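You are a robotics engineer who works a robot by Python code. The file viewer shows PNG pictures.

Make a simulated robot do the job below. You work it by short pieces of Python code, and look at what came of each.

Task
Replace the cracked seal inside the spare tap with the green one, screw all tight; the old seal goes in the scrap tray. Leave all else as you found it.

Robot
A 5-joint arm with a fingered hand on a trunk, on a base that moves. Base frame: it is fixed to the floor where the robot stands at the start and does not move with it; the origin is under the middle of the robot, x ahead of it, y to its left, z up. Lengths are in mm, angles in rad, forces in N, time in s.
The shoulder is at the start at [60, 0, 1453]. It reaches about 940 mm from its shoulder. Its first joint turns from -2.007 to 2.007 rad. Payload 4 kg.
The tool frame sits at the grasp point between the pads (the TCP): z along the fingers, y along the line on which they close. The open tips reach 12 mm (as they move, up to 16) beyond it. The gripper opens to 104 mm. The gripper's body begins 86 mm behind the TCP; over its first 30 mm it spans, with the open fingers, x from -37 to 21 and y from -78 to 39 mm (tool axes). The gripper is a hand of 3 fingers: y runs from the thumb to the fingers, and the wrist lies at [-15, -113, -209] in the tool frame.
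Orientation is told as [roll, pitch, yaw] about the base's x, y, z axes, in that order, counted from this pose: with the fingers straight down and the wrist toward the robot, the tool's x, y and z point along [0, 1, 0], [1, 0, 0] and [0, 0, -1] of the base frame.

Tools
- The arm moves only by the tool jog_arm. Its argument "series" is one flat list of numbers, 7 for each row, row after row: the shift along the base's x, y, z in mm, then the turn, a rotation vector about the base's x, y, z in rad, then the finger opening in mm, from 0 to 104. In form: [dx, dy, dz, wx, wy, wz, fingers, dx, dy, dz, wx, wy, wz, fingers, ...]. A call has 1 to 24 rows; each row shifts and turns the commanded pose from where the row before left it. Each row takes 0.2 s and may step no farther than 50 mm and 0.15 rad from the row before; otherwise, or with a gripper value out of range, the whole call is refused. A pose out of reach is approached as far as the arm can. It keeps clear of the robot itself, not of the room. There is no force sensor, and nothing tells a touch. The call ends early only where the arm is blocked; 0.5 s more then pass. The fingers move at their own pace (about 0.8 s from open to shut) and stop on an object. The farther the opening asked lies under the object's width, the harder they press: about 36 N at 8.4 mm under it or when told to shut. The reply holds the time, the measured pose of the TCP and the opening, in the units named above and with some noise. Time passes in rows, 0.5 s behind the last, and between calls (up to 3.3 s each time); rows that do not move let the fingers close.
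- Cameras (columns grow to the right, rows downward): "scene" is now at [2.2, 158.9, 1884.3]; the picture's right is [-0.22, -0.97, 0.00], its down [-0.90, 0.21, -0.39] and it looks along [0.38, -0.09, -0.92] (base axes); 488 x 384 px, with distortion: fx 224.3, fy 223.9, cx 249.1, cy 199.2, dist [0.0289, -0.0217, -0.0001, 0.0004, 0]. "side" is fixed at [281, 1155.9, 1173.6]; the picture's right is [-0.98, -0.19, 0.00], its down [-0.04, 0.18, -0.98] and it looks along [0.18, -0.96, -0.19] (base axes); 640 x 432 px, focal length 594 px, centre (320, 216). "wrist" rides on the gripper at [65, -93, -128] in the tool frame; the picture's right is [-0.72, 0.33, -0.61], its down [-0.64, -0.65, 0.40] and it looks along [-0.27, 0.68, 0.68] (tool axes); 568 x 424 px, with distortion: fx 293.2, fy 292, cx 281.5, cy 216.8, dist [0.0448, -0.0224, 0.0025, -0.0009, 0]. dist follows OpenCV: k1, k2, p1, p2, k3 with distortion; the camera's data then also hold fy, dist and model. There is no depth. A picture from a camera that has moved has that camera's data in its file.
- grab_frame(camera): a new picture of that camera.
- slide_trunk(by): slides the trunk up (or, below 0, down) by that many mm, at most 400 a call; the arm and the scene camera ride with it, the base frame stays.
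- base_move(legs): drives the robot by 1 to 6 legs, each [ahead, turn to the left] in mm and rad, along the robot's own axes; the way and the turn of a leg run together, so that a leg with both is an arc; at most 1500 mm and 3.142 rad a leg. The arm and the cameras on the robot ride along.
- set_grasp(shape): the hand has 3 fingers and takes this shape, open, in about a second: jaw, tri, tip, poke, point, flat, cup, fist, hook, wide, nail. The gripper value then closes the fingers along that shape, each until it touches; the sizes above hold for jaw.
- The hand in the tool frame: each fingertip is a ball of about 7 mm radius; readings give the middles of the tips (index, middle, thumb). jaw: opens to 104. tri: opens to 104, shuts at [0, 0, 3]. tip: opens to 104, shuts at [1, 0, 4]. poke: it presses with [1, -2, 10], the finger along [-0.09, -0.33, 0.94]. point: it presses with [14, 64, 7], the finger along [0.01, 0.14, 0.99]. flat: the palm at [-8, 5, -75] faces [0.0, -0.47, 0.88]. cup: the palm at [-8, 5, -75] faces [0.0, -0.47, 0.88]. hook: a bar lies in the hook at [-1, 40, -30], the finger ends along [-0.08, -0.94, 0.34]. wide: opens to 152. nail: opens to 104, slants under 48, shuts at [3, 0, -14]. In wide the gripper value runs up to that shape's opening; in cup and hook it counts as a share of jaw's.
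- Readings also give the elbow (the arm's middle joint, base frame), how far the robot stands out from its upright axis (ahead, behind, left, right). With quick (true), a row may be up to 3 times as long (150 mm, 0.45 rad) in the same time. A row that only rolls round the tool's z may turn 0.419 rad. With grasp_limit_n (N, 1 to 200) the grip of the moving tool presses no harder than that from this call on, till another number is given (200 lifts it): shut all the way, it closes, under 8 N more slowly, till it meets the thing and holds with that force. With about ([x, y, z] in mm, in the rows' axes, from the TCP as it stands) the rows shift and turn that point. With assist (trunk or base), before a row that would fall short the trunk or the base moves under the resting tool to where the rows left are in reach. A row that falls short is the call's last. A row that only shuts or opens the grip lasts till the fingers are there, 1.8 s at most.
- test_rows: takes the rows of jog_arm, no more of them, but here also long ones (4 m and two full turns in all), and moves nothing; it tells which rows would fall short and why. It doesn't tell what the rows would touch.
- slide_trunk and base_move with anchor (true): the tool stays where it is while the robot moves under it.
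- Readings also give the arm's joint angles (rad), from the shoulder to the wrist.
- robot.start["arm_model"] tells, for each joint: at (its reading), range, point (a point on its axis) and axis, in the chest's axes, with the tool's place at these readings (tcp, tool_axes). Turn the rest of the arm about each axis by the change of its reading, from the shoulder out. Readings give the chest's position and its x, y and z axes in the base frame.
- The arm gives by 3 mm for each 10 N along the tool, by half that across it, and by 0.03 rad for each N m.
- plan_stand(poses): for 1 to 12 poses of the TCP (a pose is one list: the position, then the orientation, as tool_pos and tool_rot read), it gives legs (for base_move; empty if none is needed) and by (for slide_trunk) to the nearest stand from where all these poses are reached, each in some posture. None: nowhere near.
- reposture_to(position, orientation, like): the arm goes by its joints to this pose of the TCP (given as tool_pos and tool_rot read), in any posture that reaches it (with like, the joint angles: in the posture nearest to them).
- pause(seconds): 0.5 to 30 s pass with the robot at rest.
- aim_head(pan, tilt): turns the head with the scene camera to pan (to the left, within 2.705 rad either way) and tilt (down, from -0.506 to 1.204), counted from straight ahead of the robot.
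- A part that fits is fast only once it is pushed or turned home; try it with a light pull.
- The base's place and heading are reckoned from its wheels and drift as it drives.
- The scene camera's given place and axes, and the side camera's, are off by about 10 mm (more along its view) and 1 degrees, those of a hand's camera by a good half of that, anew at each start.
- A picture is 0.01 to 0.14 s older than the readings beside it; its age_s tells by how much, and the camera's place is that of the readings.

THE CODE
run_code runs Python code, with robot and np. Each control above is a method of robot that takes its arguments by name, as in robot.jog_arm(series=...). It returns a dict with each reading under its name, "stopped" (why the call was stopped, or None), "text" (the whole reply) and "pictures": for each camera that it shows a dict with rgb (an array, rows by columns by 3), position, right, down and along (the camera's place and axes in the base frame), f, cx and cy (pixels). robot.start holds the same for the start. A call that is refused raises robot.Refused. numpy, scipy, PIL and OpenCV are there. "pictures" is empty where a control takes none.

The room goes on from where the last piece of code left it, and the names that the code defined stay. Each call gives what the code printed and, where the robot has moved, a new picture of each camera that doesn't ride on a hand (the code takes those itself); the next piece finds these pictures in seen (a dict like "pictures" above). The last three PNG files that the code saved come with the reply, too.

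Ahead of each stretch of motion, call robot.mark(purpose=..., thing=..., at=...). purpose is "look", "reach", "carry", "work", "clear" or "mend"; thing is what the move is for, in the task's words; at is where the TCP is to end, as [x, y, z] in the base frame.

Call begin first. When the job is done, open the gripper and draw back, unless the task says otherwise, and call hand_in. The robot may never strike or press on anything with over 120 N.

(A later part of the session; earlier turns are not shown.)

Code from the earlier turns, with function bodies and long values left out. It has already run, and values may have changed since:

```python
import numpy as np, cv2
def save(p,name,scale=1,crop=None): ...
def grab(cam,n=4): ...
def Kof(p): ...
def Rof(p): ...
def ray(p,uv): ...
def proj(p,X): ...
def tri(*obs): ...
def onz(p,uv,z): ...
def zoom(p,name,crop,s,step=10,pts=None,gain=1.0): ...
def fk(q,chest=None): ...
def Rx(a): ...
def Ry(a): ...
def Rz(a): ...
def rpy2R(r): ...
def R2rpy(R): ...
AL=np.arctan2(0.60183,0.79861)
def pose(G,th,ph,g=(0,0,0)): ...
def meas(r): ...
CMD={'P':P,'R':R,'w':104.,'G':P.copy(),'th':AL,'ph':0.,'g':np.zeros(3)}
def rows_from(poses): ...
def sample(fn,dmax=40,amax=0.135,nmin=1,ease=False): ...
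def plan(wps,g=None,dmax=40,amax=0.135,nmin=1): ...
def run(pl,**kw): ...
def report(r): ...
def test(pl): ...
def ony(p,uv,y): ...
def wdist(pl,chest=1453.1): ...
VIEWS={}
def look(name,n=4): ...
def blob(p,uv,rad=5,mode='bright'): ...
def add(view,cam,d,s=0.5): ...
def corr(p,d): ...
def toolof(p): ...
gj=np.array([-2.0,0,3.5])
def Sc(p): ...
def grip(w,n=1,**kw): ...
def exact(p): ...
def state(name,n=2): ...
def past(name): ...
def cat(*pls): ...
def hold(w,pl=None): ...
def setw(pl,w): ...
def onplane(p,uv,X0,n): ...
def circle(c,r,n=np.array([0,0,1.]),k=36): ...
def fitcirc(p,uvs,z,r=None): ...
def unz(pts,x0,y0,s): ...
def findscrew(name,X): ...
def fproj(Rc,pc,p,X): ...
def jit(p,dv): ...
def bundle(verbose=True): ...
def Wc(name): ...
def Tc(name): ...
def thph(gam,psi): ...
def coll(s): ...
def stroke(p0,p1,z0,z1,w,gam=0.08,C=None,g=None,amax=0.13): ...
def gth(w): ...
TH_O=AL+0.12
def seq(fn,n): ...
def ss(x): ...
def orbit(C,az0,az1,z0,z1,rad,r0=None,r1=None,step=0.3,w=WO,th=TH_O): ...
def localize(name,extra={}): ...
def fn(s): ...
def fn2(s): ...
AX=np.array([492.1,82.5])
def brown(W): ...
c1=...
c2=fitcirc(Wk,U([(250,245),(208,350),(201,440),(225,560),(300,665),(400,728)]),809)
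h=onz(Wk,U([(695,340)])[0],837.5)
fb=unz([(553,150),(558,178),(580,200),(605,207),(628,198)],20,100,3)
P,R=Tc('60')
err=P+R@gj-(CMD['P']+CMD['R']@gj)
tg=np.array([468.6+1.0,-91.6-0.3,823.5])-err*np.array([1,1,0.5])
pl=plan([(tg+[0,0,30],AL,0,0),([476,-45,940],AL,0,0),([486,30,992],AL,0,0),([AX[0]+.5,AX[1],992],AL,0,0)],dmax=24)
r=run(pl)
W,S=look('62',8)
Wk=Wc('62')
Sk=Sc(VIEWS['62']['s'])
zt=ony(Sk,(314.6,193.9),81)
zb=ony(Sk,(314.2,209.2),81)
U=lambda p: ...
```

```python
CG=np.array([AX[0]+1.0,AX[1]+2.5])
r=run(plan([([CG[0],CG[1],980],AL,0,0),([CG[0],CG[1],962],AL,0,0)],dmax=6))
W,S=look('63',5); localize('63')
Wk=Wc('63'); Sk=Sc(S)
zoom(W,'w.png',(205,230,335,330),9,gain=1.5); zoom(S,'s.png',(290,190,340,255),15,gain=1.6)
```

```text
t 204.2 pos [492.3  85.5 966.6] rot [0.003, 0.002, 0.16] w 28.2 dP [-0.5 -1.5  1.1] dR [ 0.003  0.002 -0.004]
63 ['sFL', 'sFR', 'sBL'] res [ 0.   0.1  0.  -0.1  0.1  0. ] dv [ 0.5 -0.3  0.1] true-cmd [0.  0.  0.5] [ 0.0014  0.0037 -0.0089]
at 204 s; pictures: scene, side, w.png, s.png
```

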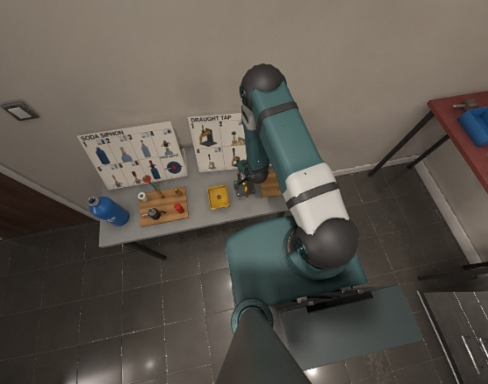

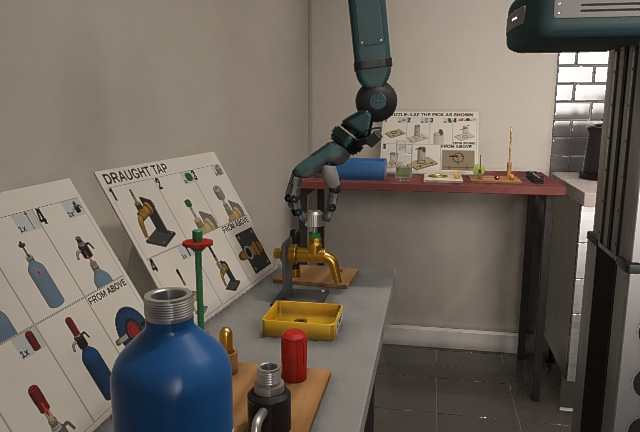

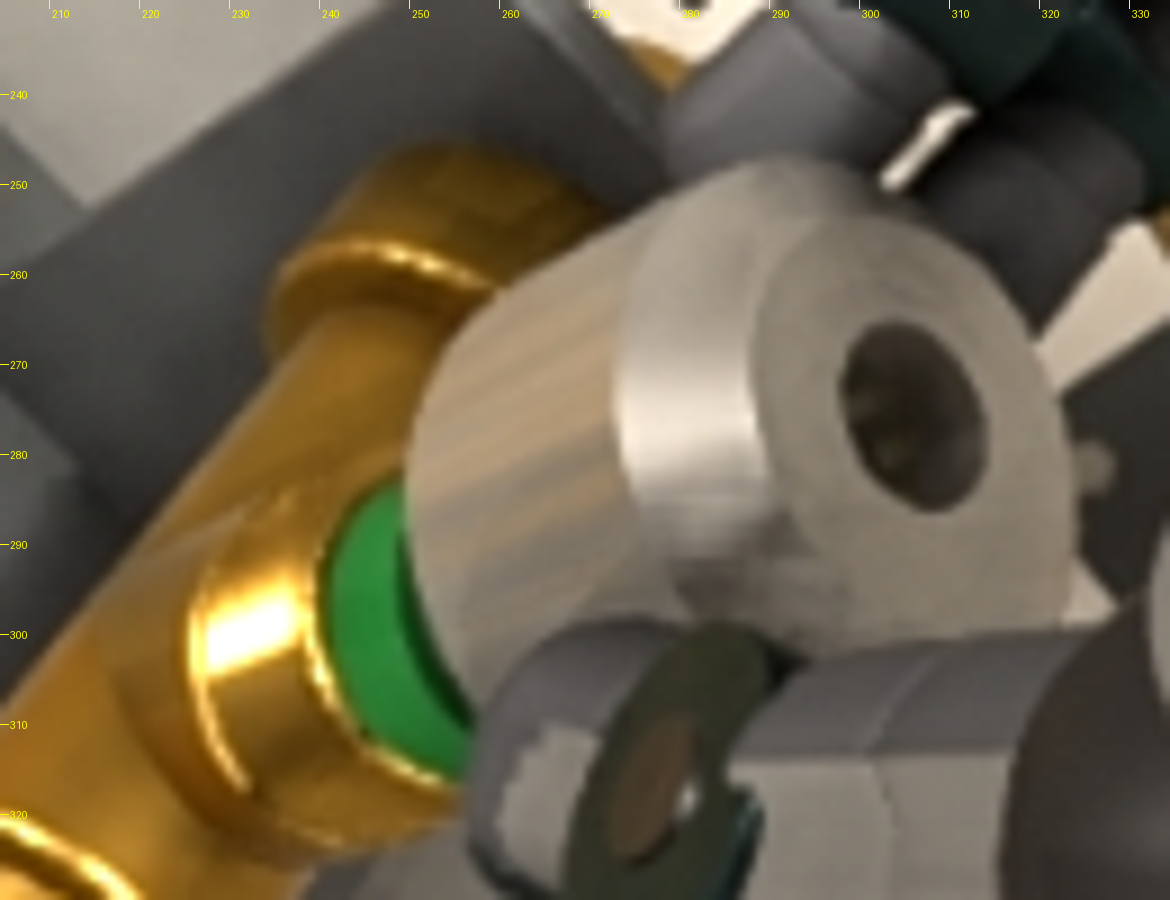

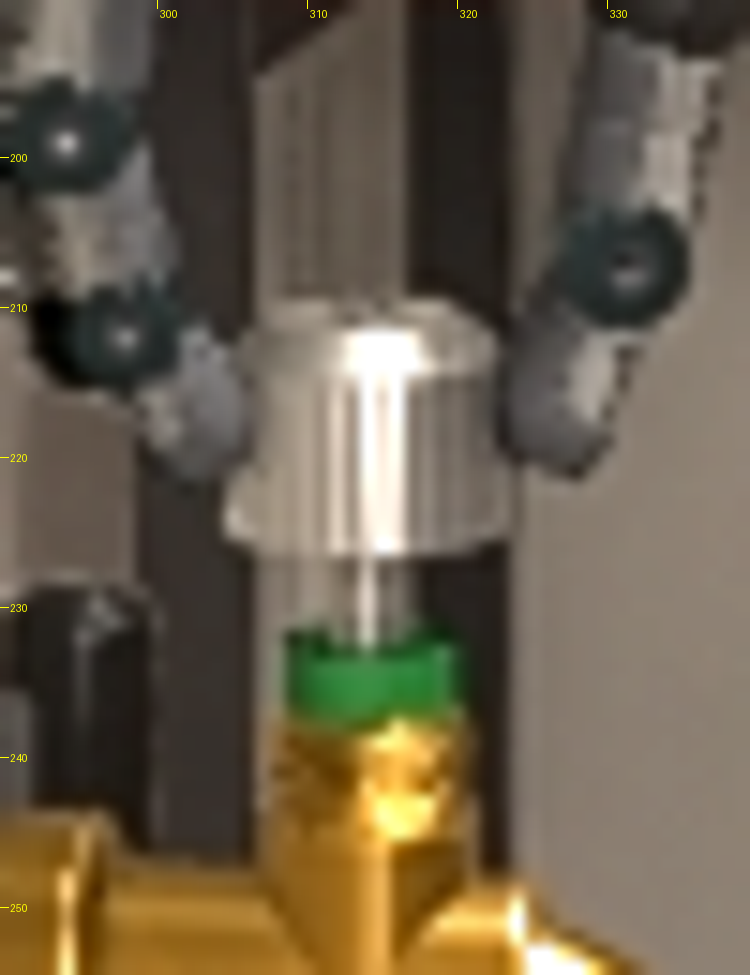

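```python
zt=ony(Sk,(314.0,210.2),83); zb=ony(Sk,(313.8,225.2),83); print(zt,zb)
print('hole',onz(Wk,U([(912,417)])[0],zt[2]))
print('edge',fitcirc(Wk,U([(613,370),(630,265),(690,190),(785,156),(625,470),(660,550)]),zt[2]-5.6,17.6))
print('bottom',fitcirc(Wk,U([(460,330),(418,410),(404,500),(415,590),(450,670)]),zb[2],17.5))
print('seal bot',fitcirc(Wk,U([(365,500),(332,560),(327,630),(360,715),(420,765)]),924.8,11.05))
print('neck low',fitcirc(Wk,U([(197,580),(192,660),(210,735),(245,785)]),913,12.3))
for k in ['62','63']: print(Tc(k)[0])
```

```text
[492.   83.  975.7] [492.4  83.  947. ]
hole [491.8  83.9 975.7]
edge (array([492.69318173,  83.64104289]), np.float64(0.42574926013889325))
bottom (array([492.83201999,  83.23389817]), np.float64(0.09898646884929008))
seal bot (array([492.72294631,  81.99333256]), np.float64(0.14310893164011418))
neck low (array([490.74434811,  84.30812073]), np.float64(0.2111484331701181))
[492.77001964  82.42793372 995.86641735]
[492.82756931  86.97233023 966.03050529]
at 204 s; pictures: none, as the robot has not moved
```

```python
CG=np.array([AX[0]+0.9,AX[1]+1.0])
r=run(plan([([CG[0],CG[1],958],AL,0,0),([CG[0],CG[1],943],AL,0,0)],dmax=3.5))
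W,S=look('64',4); localize('64')
zoom(W,'w0.png',(225,230,345,330),7,gain=1.5)
ok=abs(meas(r)[0][2]-CMD['P'][2])<3.5 and r['width']>26
print(ok)
if ok:
    r=run(plan([([CG[0],CG[1],930.0],AL,0,0)],dmax=3.3))
    W,S=state('65',5); localize('65')
zoom(W,'w.png',(225,230,345,330),7,gain=1.5); zoom(S,'s.png',(290,200,340,260),15,gain=1.6)
```

```text
t 205.7 pos [493.2  85.8 947.8] rot [0.001, 0.002, 0.158] w 28.5 dP [0.5 0.3 1.3] dR [ 0.001  0.002 -0.003]
64 ['sFL', 'sFR', 'sBL'] res [-0.  -0.1 -0.2  0.1  0.2 -0.1] dv [-0.1  0.3  0. ] true-cmd [0.3 0.4 0.2] [-0.002   0.0041 -0.0043]
True
t 206.8 pos [491.8  84.9 935.9] rot [0.003, 0.0, 0.158] w 28.6 dP [-0.9 -0.6  2.4] dR [ 0.003  0.    -0.003]
65 dG [-0.9  0.1  1.7] dR [-0.     0.    -0.006] yaw 8.9 tipx [  5.6 -11.   -0.8] r [20.1 21.6 22.9] az [  34.  -13. -177.] z [930.8 932.3 931.9] ferr 243.81
65 ['sFL', 'sBL'] res [ 0.1 -0.3 -0.1  0.2] dv [ 0.4  0.4 -0.1] true-cmd [-0.5  0.4  1.6] [ 0.0001  0.0001 -0.0062]
at 207 s; pictures: scene, side, w0.png, w.png, s.png
```

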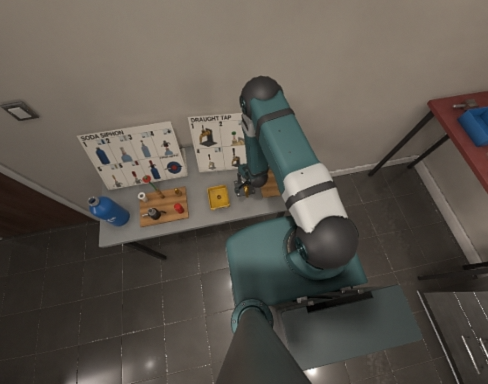

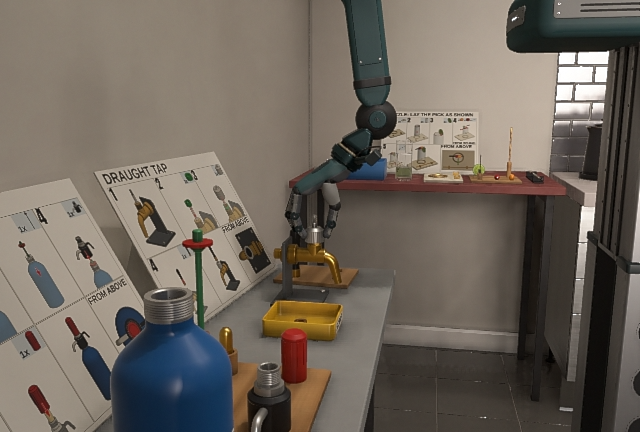

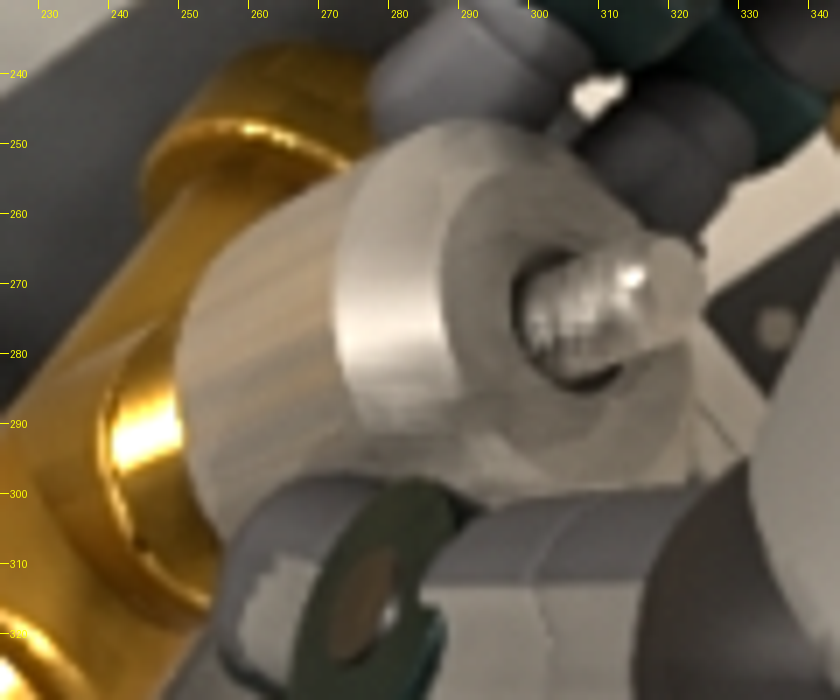

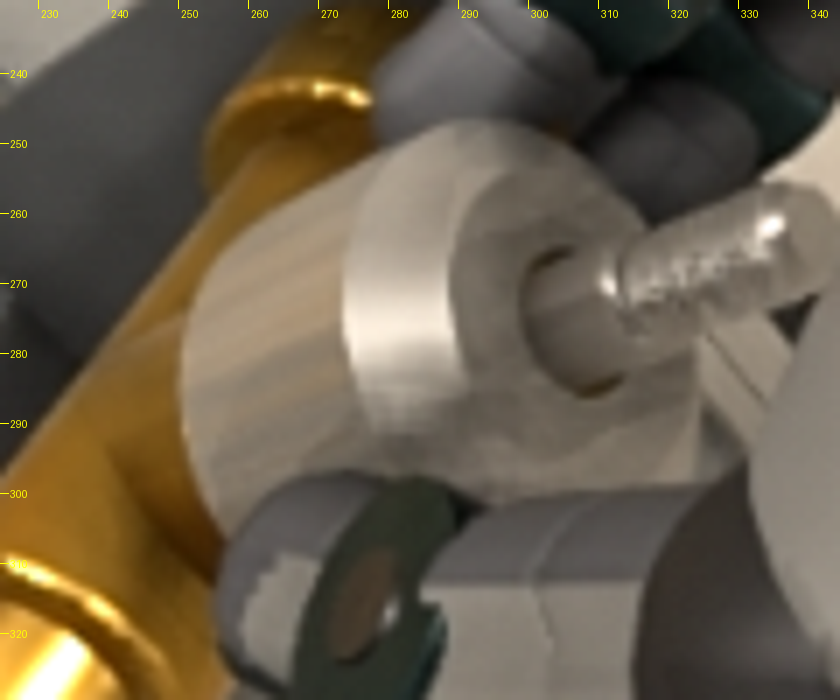

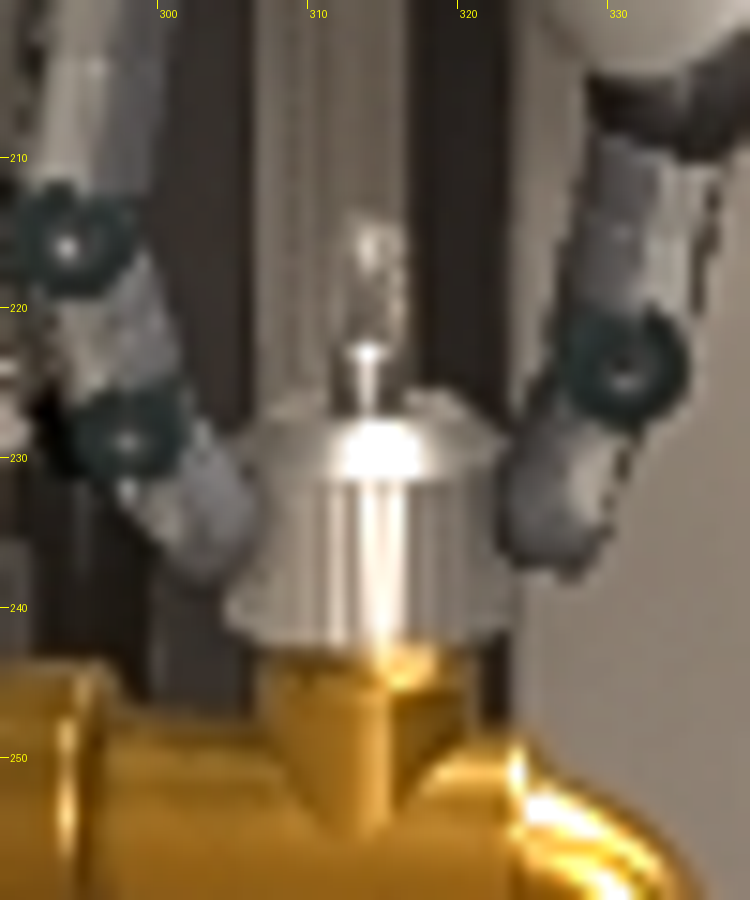

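```python
robot.mark(purpose='work',thing='knurled collar (screw on)',at=[492,84,932])
CS=np.array([AX[0]+0.9,AX[1]+0.6])
r=run(stroke(0,-0.58,930.0,929.6,0,gam=0.0,C=CS,amax=0.11))
W,S=state('66',4)
zoom(S,'s0.png',(280,190,350,260),10,gain=1.5)
CO=np.array([492.5,82.4])
t0=CMD['P']+CMD['R']@gth(48); a0=np.arctan2(t0[1]-CO[1],t0[0]-CO[0])%(2*np.pi); r0=np.linalg.norm(t0[:2]-CO); print(t0,np.degrees(a0),r0)
def fn(s):
    w=48+(84-48)*s; gam=-0.12*min(1,s/0.5); th,ph=thph(gam,-0.58*(1-s)); az=a0+(np.radians(165)-a0)*s; r=r0+(28-r0)*s
    P,R=pose([CO[0]+r*np.cos(az),CO[1]+r*np.sin(az),t0[2]+(927.5-t0[2])*s+4*np.sin(np.pi*s)],th,ph,gth(w)); return P,R,w
tr=(sample(fn,40,0.12),dict(th=TH_O,ph=0,g=gth(84)))
for p,R,w in tr[0]: print([(p+R@np.array(q)).round() for q in ([6,w/2+7,4],[-11,w/2+7,4],gth(w))])
r=run(cat(hold(48),tr))
W,S=state('67',5); localize('67')
zoom(S,'s.png',(255,190,350,260),10,gain=1.5); zoom(W,'w.png',(170,240,370,424),5,gain=1.5)
```

```text
t 208.7 pos [492.5  83.3 933.6] rot [0.516, 0.005, -0.474] w 29.3 dP [-0.5  0.2 -0. ] dR [ 0.002  0.005 -0.004]
66 dG [0.8 0.  0.6] dR [ 0.001  0.008 -0.004] yaw -27.2 tipx [  6.7 -11.    1.7] r [21.7 22.1 21.5] az [ -3. -45. 143.] z [934.3 926.2 933.4] ferr 243.85
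[465.03766816  98.70958853 931.4570794 ] 149.2943714497079 31.940293489525143
[array([530.,  77., 936.]), array([525.,  63., 929.]), array([465.,  97., 933.])]
[array([536.,  81., 939.]), array([532.,  65., 933.]), array([465.,  96., 933.])]
[array([542.,  85., 942.]), array([539.,  69., 937.]), array([465.,  95., 934.])]
[array([548.,  90., 943.]), array([546.,  74., 939.]), array([465.,  93., 933.])]
[array([553.,  97., 942.]), array([553.,  80., 939.]), array([465.,  92., 932.])]
[array([558., 105., 940.]), array([559.,  88., 939.]), array([465.,  91., 930.])]
[array([561., 113., 938.]), array([564.,  97., 938.]), array([465.,  90., 928.])]
t 211.5 pos [513.4  98.  935.3] rot [-0.001, -0.121, 0.185] w 85.9 dP [-0.6 -0.5 -0.7] dR [-0.001 -0.001  0.004]
67 dG [ 0.8  0.9 -2.5] dR [-0.003 -0.     0.   ] yaw 10.4 tipx [  5.4 -10.9  -0.3] r [76.3 74.9 26.9] az [ 24.  12. 163.] z [934.7 935.8 924.3] ferr 243.86
67 ['sFL', 'sBL'] res [-0.   0.1  0.2 -0. ] dv [ 0.1 -0.6  0.3] true-cmd [ 0.9  0.3 -2.2] [-0.0029 -0.0001  0.0004]
at 212 s; pictures: scene, side, s0.png, s.png, w.png
```

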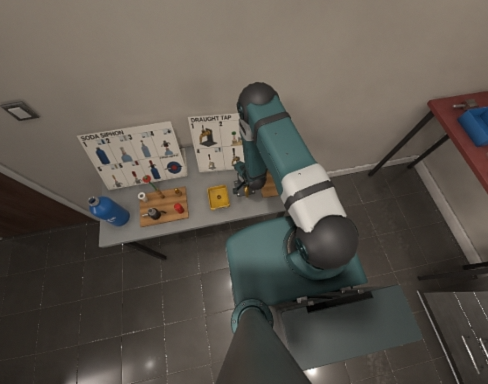

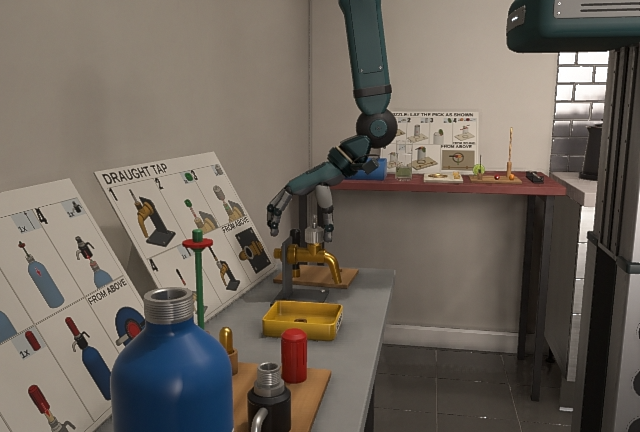

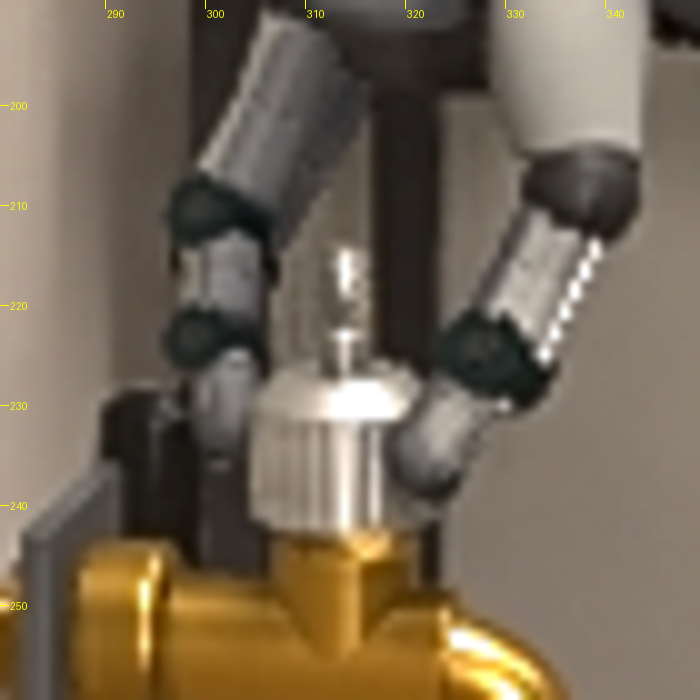

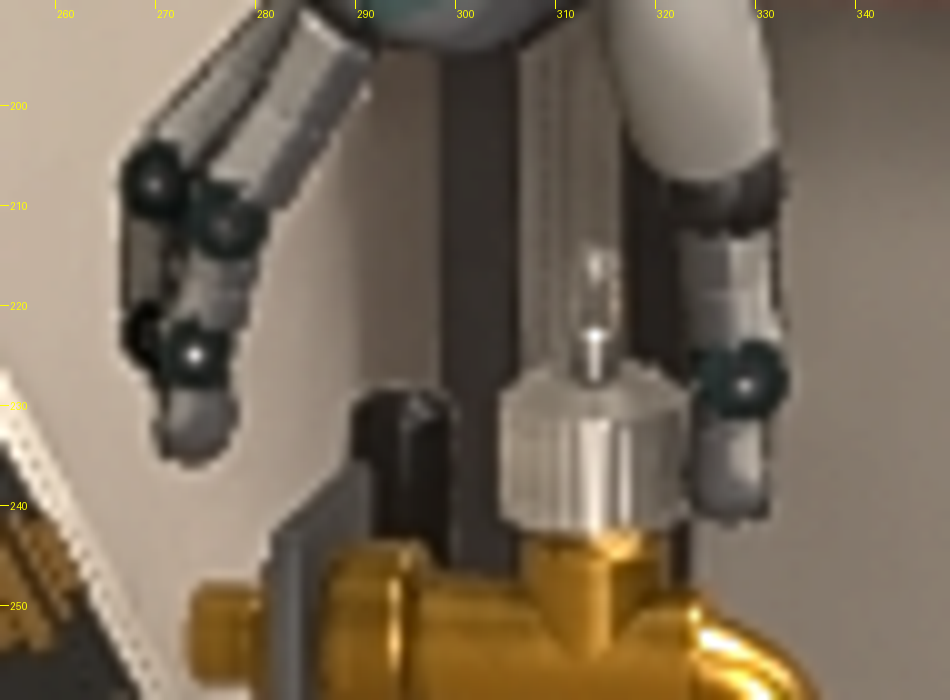

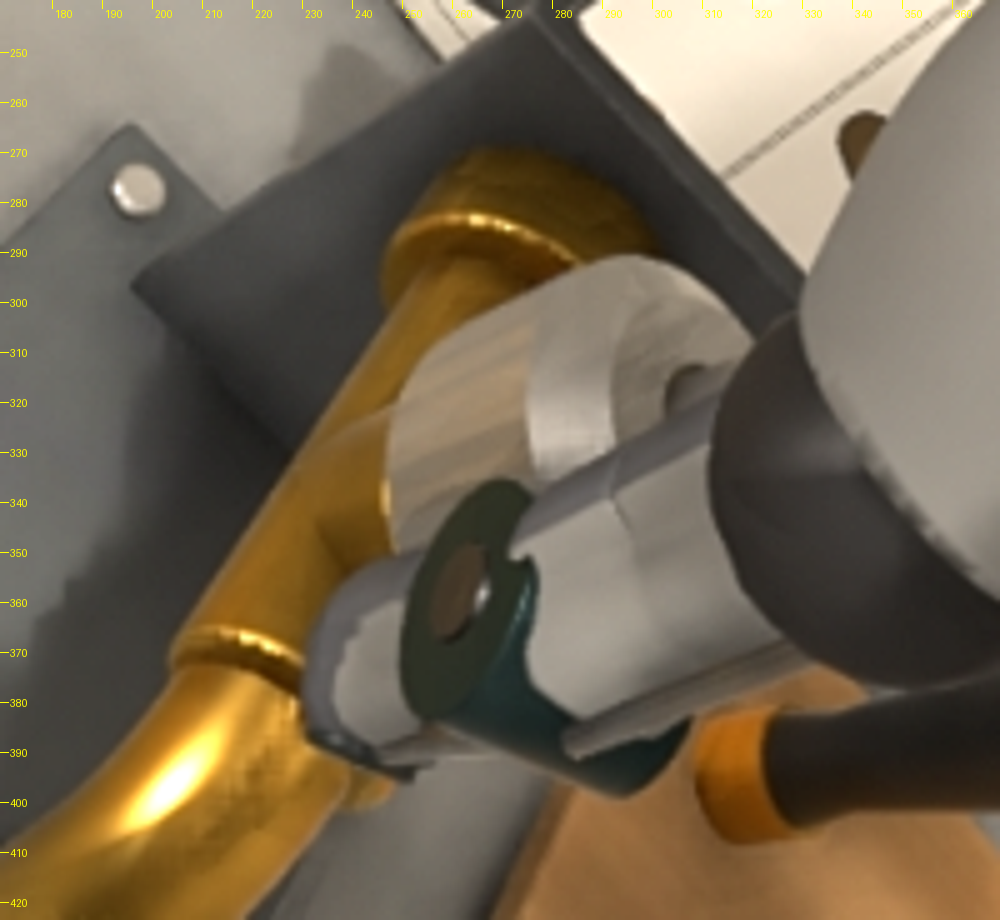

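```python
CO=np.array([492.0,82.4]); a=np.radians(165)
r=run(orbit(CO,a,a-2*np.pi,929.5,927.5,21.0,r0=28,w=84,step=0.27))
W,S=state('68',5)
zoom(S,'s.png',(255,190,350,260),10,gain=1.5); zoom(W,'w.png',(170,240,370,424),5,gain=1.5)
```

```text
t 216.8 pos [519.1  94.7 935.4] rot [0.0, -0.115, 0.171] w 83.8 dP [-1.2 -1.7 -0.6] dR [-0.001  0.005 -0.003]
68 dG [-0.8 -1.4  0.2] dR [-0.     0.006 -0.006] yaw 9.6 tipx [  5.4 -10.9   2.1] r [79.1 78.8 22.6] az [ 19.   7. 165.] z [936.8 937.9 927.3] ferr 244.25
at 217 s; pictures: scene, side, s.png, w.png
```

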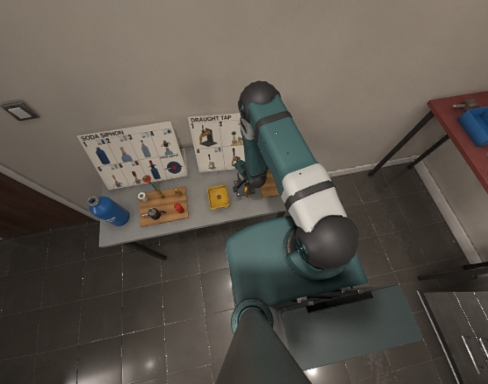

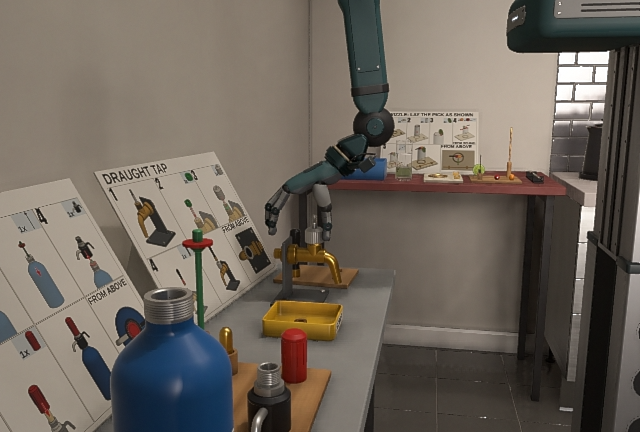

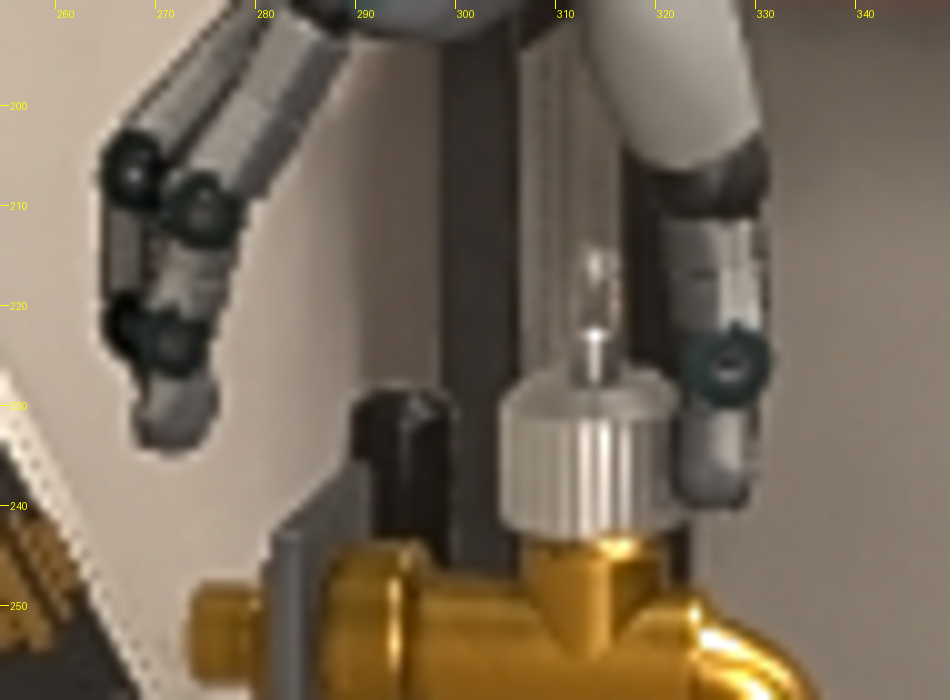

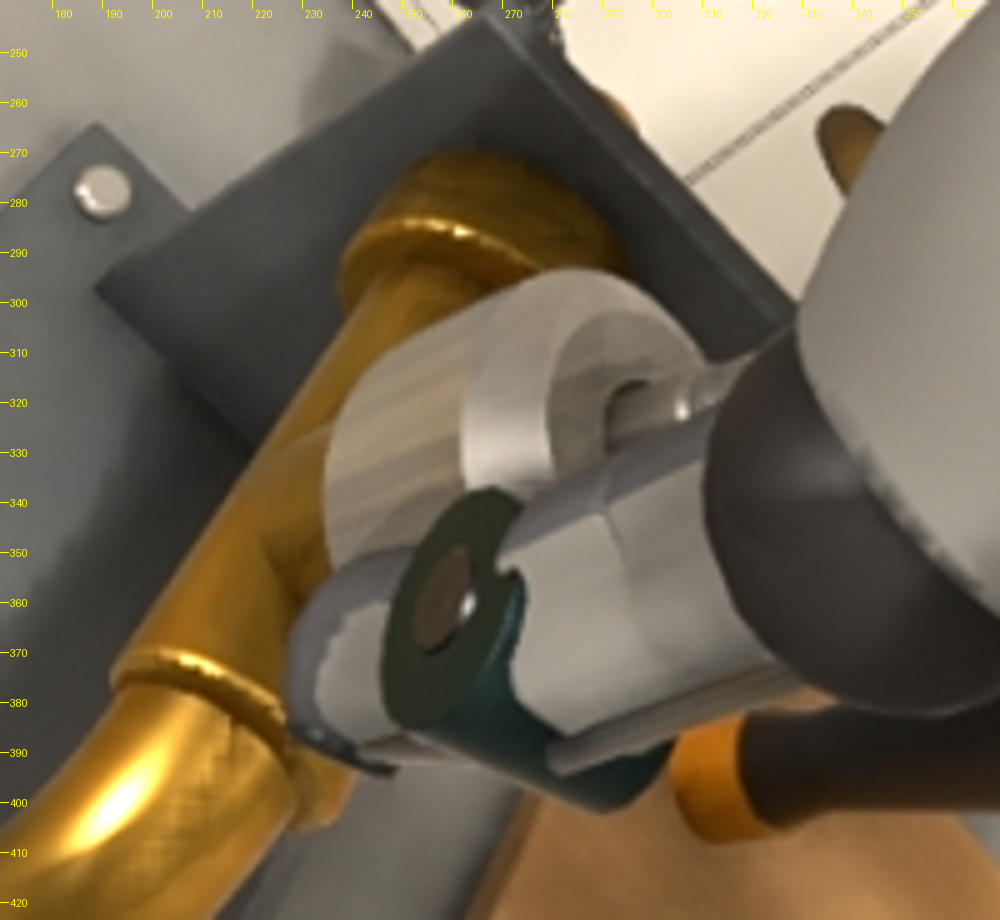

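```python
a2=a-2*np.pi*2.86
r=run(orbit(CO+[0.3,0.4],a,a2,927.5,925.5,20.6,r0=21,w=84,step=0.27))
W,S=state('69',6)
zoom(S,'s.png',(255,190,350,260),10,gain=1.5); zoom(W,'w.png',(170,240,370,424),5,gain=1.5)
```

```text
t 231.7 pos [523.5  77.1 937.5] rot [-0.003, -0.123, 0.133] w 83.1 dP [-0.9 -0.3  3.5] dR [-0.003 -0.003 -0.001]
69 dG [ 0.3 -0.5  2.3] dR [-0.002 -0.002 -0.002] yaw 7.5 tipx [  5.4 -10.9   2.8] r [80.6 83.7 22.1] az [   4.   -7. -154.] z [937.6 938.7 927.7] ferr 245.75
at 232 s; pictures: scene, side, s.png, w.png
```

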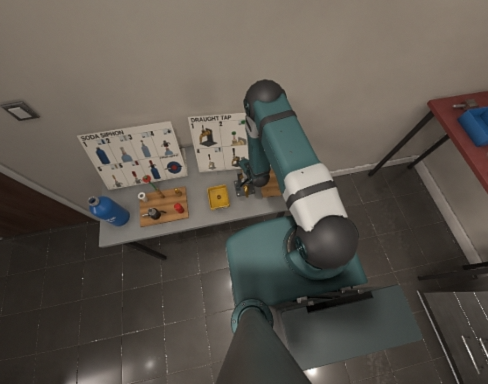

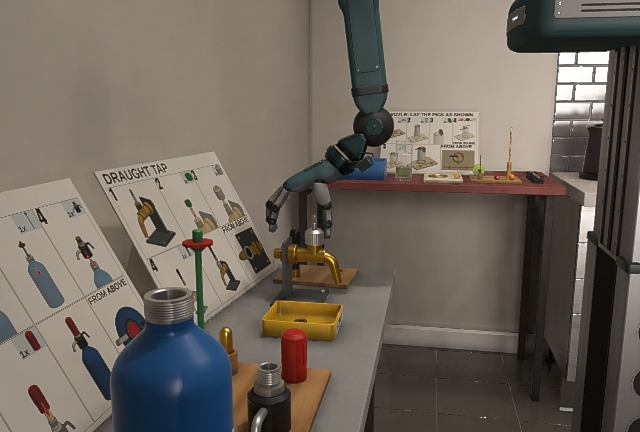

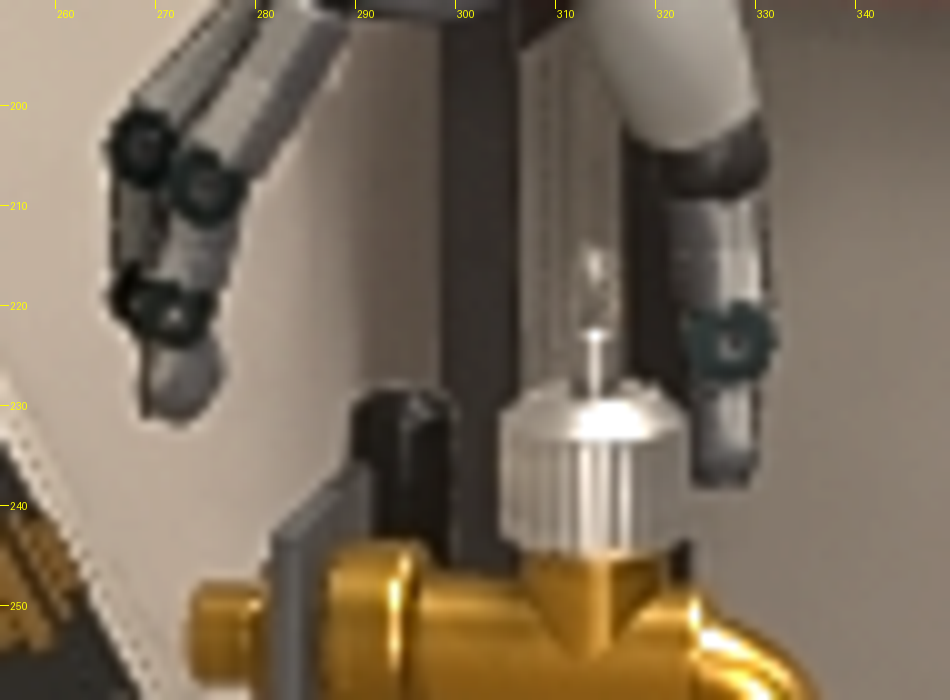

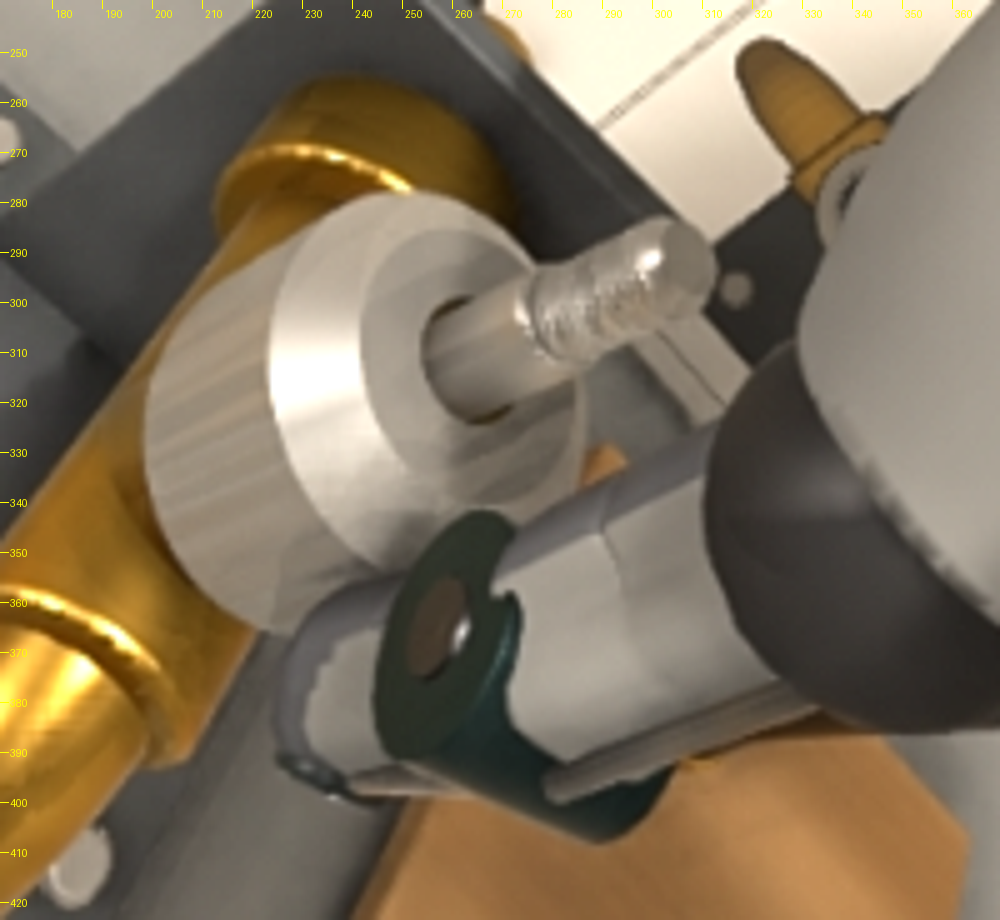

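```python
r=run(orbit(CO+[0.3,0.4],a2,a2-2*np.pi,925.0,923.5,20.6,w=84,step=0.27))
W,S=state('70',8)
zoom(S,'s0.png',(255,190,350,260),10,gain=1.5)
gt=np.array([-2.5,0,3.5]); CT=np.array([492.8,82.6])
th1,ph1=thph(0.08,0.58); Pe,Re=pose([CT[0],CT[1],926.0],th1,ph1,gt); te=Pe+Re@gth(48)
ts=CMD['P']+CMD['R']@gth(84)
az0=np.arctan2(ts[1]-CO[1],ts[0]-CO[0])%(2*np.pi); az1=np.arctan2(te[1]-CO[1],te[0]-CO[0])%(2*np.pi); r1=np.linalg.norm(te[:2]-CO)
def fn(s):
    w=84-36*s; gam=-0.12+0.2*max(0,(s-0.45)/0.55); th,ph=thph(gam,0.58*s); az=az0+(az1-az0)*s; r=30+(r1-30)*s
    P,R=pose([CO[0]+r*np.cos(az),CO[1]+r*np.sin(az),926+(te[2]-926)*s+5*np.sin(np.pi*s)],th,ph,gth(w)); return P,R,w
tr=([fn(0)]+sample(fn,40,0.12),dict(th=th1,ph=ph1,g=gt))
for p,R,w in tr[0]: print([(p+R@np.array(q)).round() for q in ([6,w/2+7,4],[-11,w/2+7,4],gth(w))])
r=run(tr)
W,S=state('71',8); localize('71')
zoom(S,'s.png',(270,190,350,260),10,gain=1.5); zoom(W,'w.png',(200,200,370,360),6,gain=1.5)
```

```text
t 237.0 pos [525.2  77.6 932.8] rot [0.004, -0.117, 0.129] w 84.8 dP [0.8 0.2 0.8] dR [ 0.004  0.003 -0.004]
70 dG [ 0.5  0.5 -0.2] dR [ 0.003  0.006 -0.004] yaw 7.4 tipx [  5.4 -10.9   3.8] r [80.9 83.9 26. ] az [   5.   -6. -161.] z [932.5 933.5 924. ] ferr 245.98
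[array([564.,  83., 936.]), array([566.,  66., 936.]), array([467.,  65., 926.])]
[array([558.,  90., 938.]), array([562.,  74., 939.]), array([468.,  65., 928.])]
[array([551.,  96., 939.]), array([556.,  80., 941.]), array([468.,  64., 930.])]
[array([544., 101., 939.]), array([550.,  86., 942.]), array([468.,  64., 932.])]
[array([537., 105., 937.]), array([544.,  90., 941.]), array([468.,  63., 932.])]
[array([530., 108., 933.]), array([538.,  94., 938.]), array([468.,  63., 932.])]
[array([523., 110., 928.]), array([532.,  97., 934.]), array([468.,  62., 931.])]
[array([516., 110., 924.]), array([526.,  99., 931.]), array([469.,  62., 930.])]
[array([509., 110., 919.]), array([520., 100., 927.]), array([469.,  61., 928.])]
t 239.3 pos [492.2  84.3 928.7] rot [-0.462, 0.078, 0.803] w 46.4 dP [ 2.  -1.   0.7] dR [ 0.001 -0.002 -0.003]
71 dG [ 1.6  0.6 -0.8] dR [-0.002 -0.002 -0.003] yaw 46.0 tipx [  5.1 -11.2   0.2] r [31.7 35.  27.5] az [  56.   32. -137.] z [918.8 926.8 926.7] ferr 245.9
71 ['sFL', 'sFR', 'sBR'] res [ 0.1  0.3 -0.2  0.1  0.2 -0.2] dv [ 0.1 -1.4  0.2] true-cmd [ 1.6 -0.7 -0.7] [-0.0024 -0.0025 -0.0031]
at 239 s; pictures: scene, side, s0.png, s.png, w.png
```

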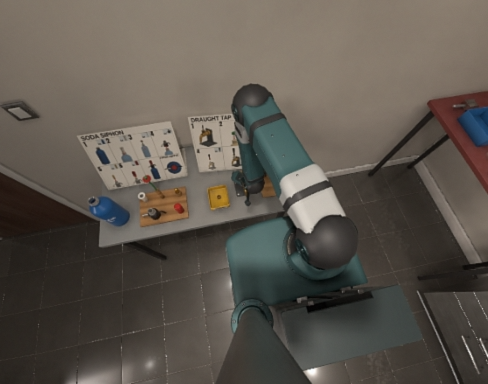

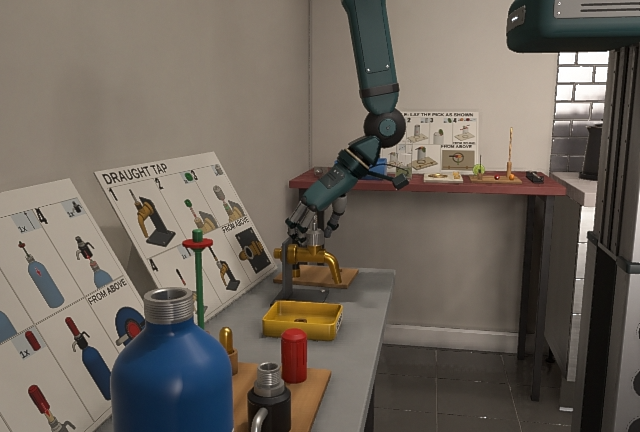

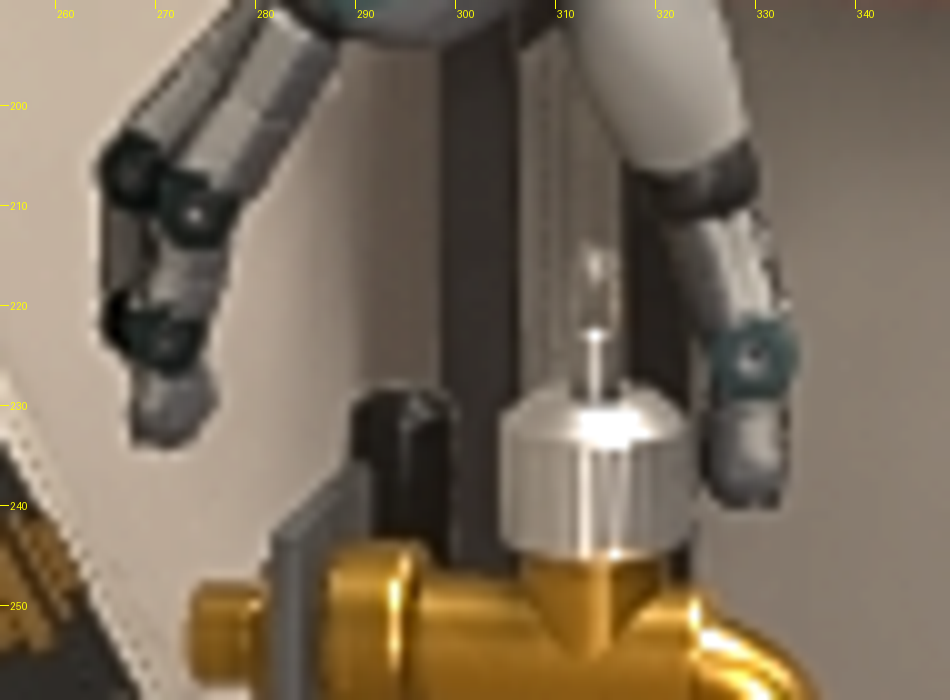

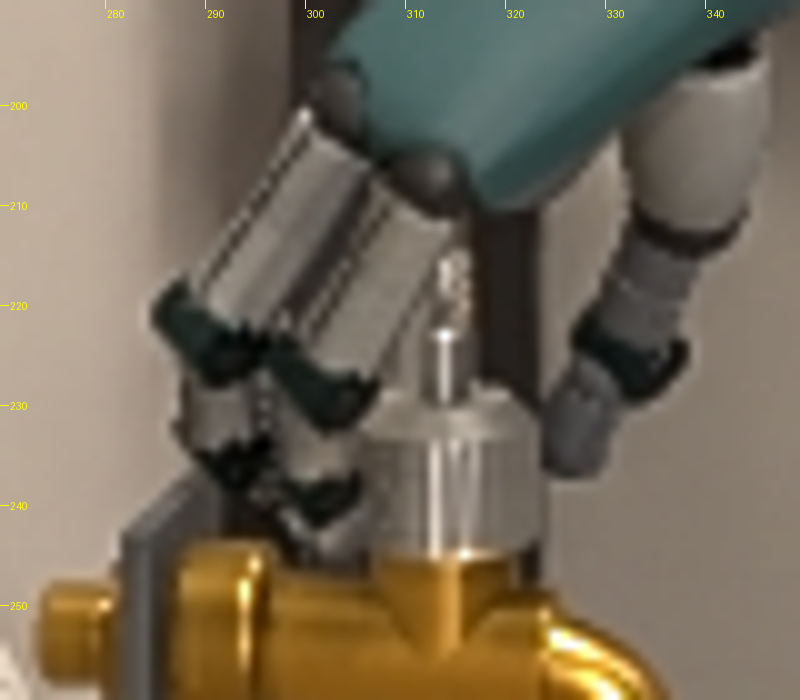

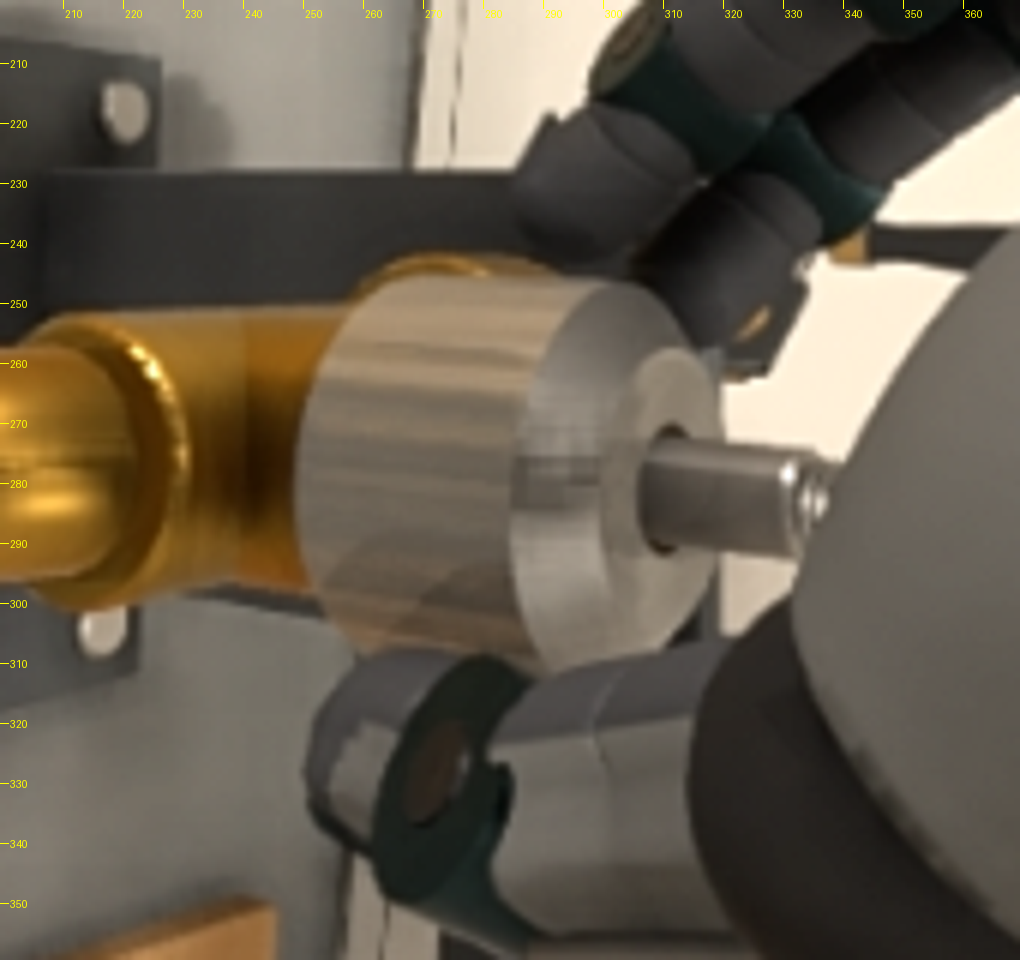

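```python
CT=np.array([491.8,83.0]); P,R=pose([CT[0],CT[1],927],th1,ph1,gt)
r=run(cat(([(P,R,40),(P,R,0),(P,R,0)],{}),stroke(0.58,0.0,927,926.5,0,C=CT,amax=0.11)),grasp_limit_n=200)
W,S=state('72',8)
zoom(S,'s.png',(270,190,350,260),10,gain=1.5); zoom(W,'w.png',(200,200,370,360),6,gain=1.5)
```

```text
t 242.8 pos [496.   93.3 931.5] rot [0.004, 0.072, 0.164] w 17.8 dP [4.3 7.8 1.5] dR [ 0.005 -0.007  0.002]
72 dG [4.8 8.5 1.4] dR [ 0.003 -0.009  0.004] yaw 9.5 tipx [ 4.5 -9.9 10.6] r [20.7 21.3 24. ] az [56. 11. 71.] z [930.9 928.6 937. ] ferr 245.92
at 243 s; pictures: scene, side, s.png, w.png
```

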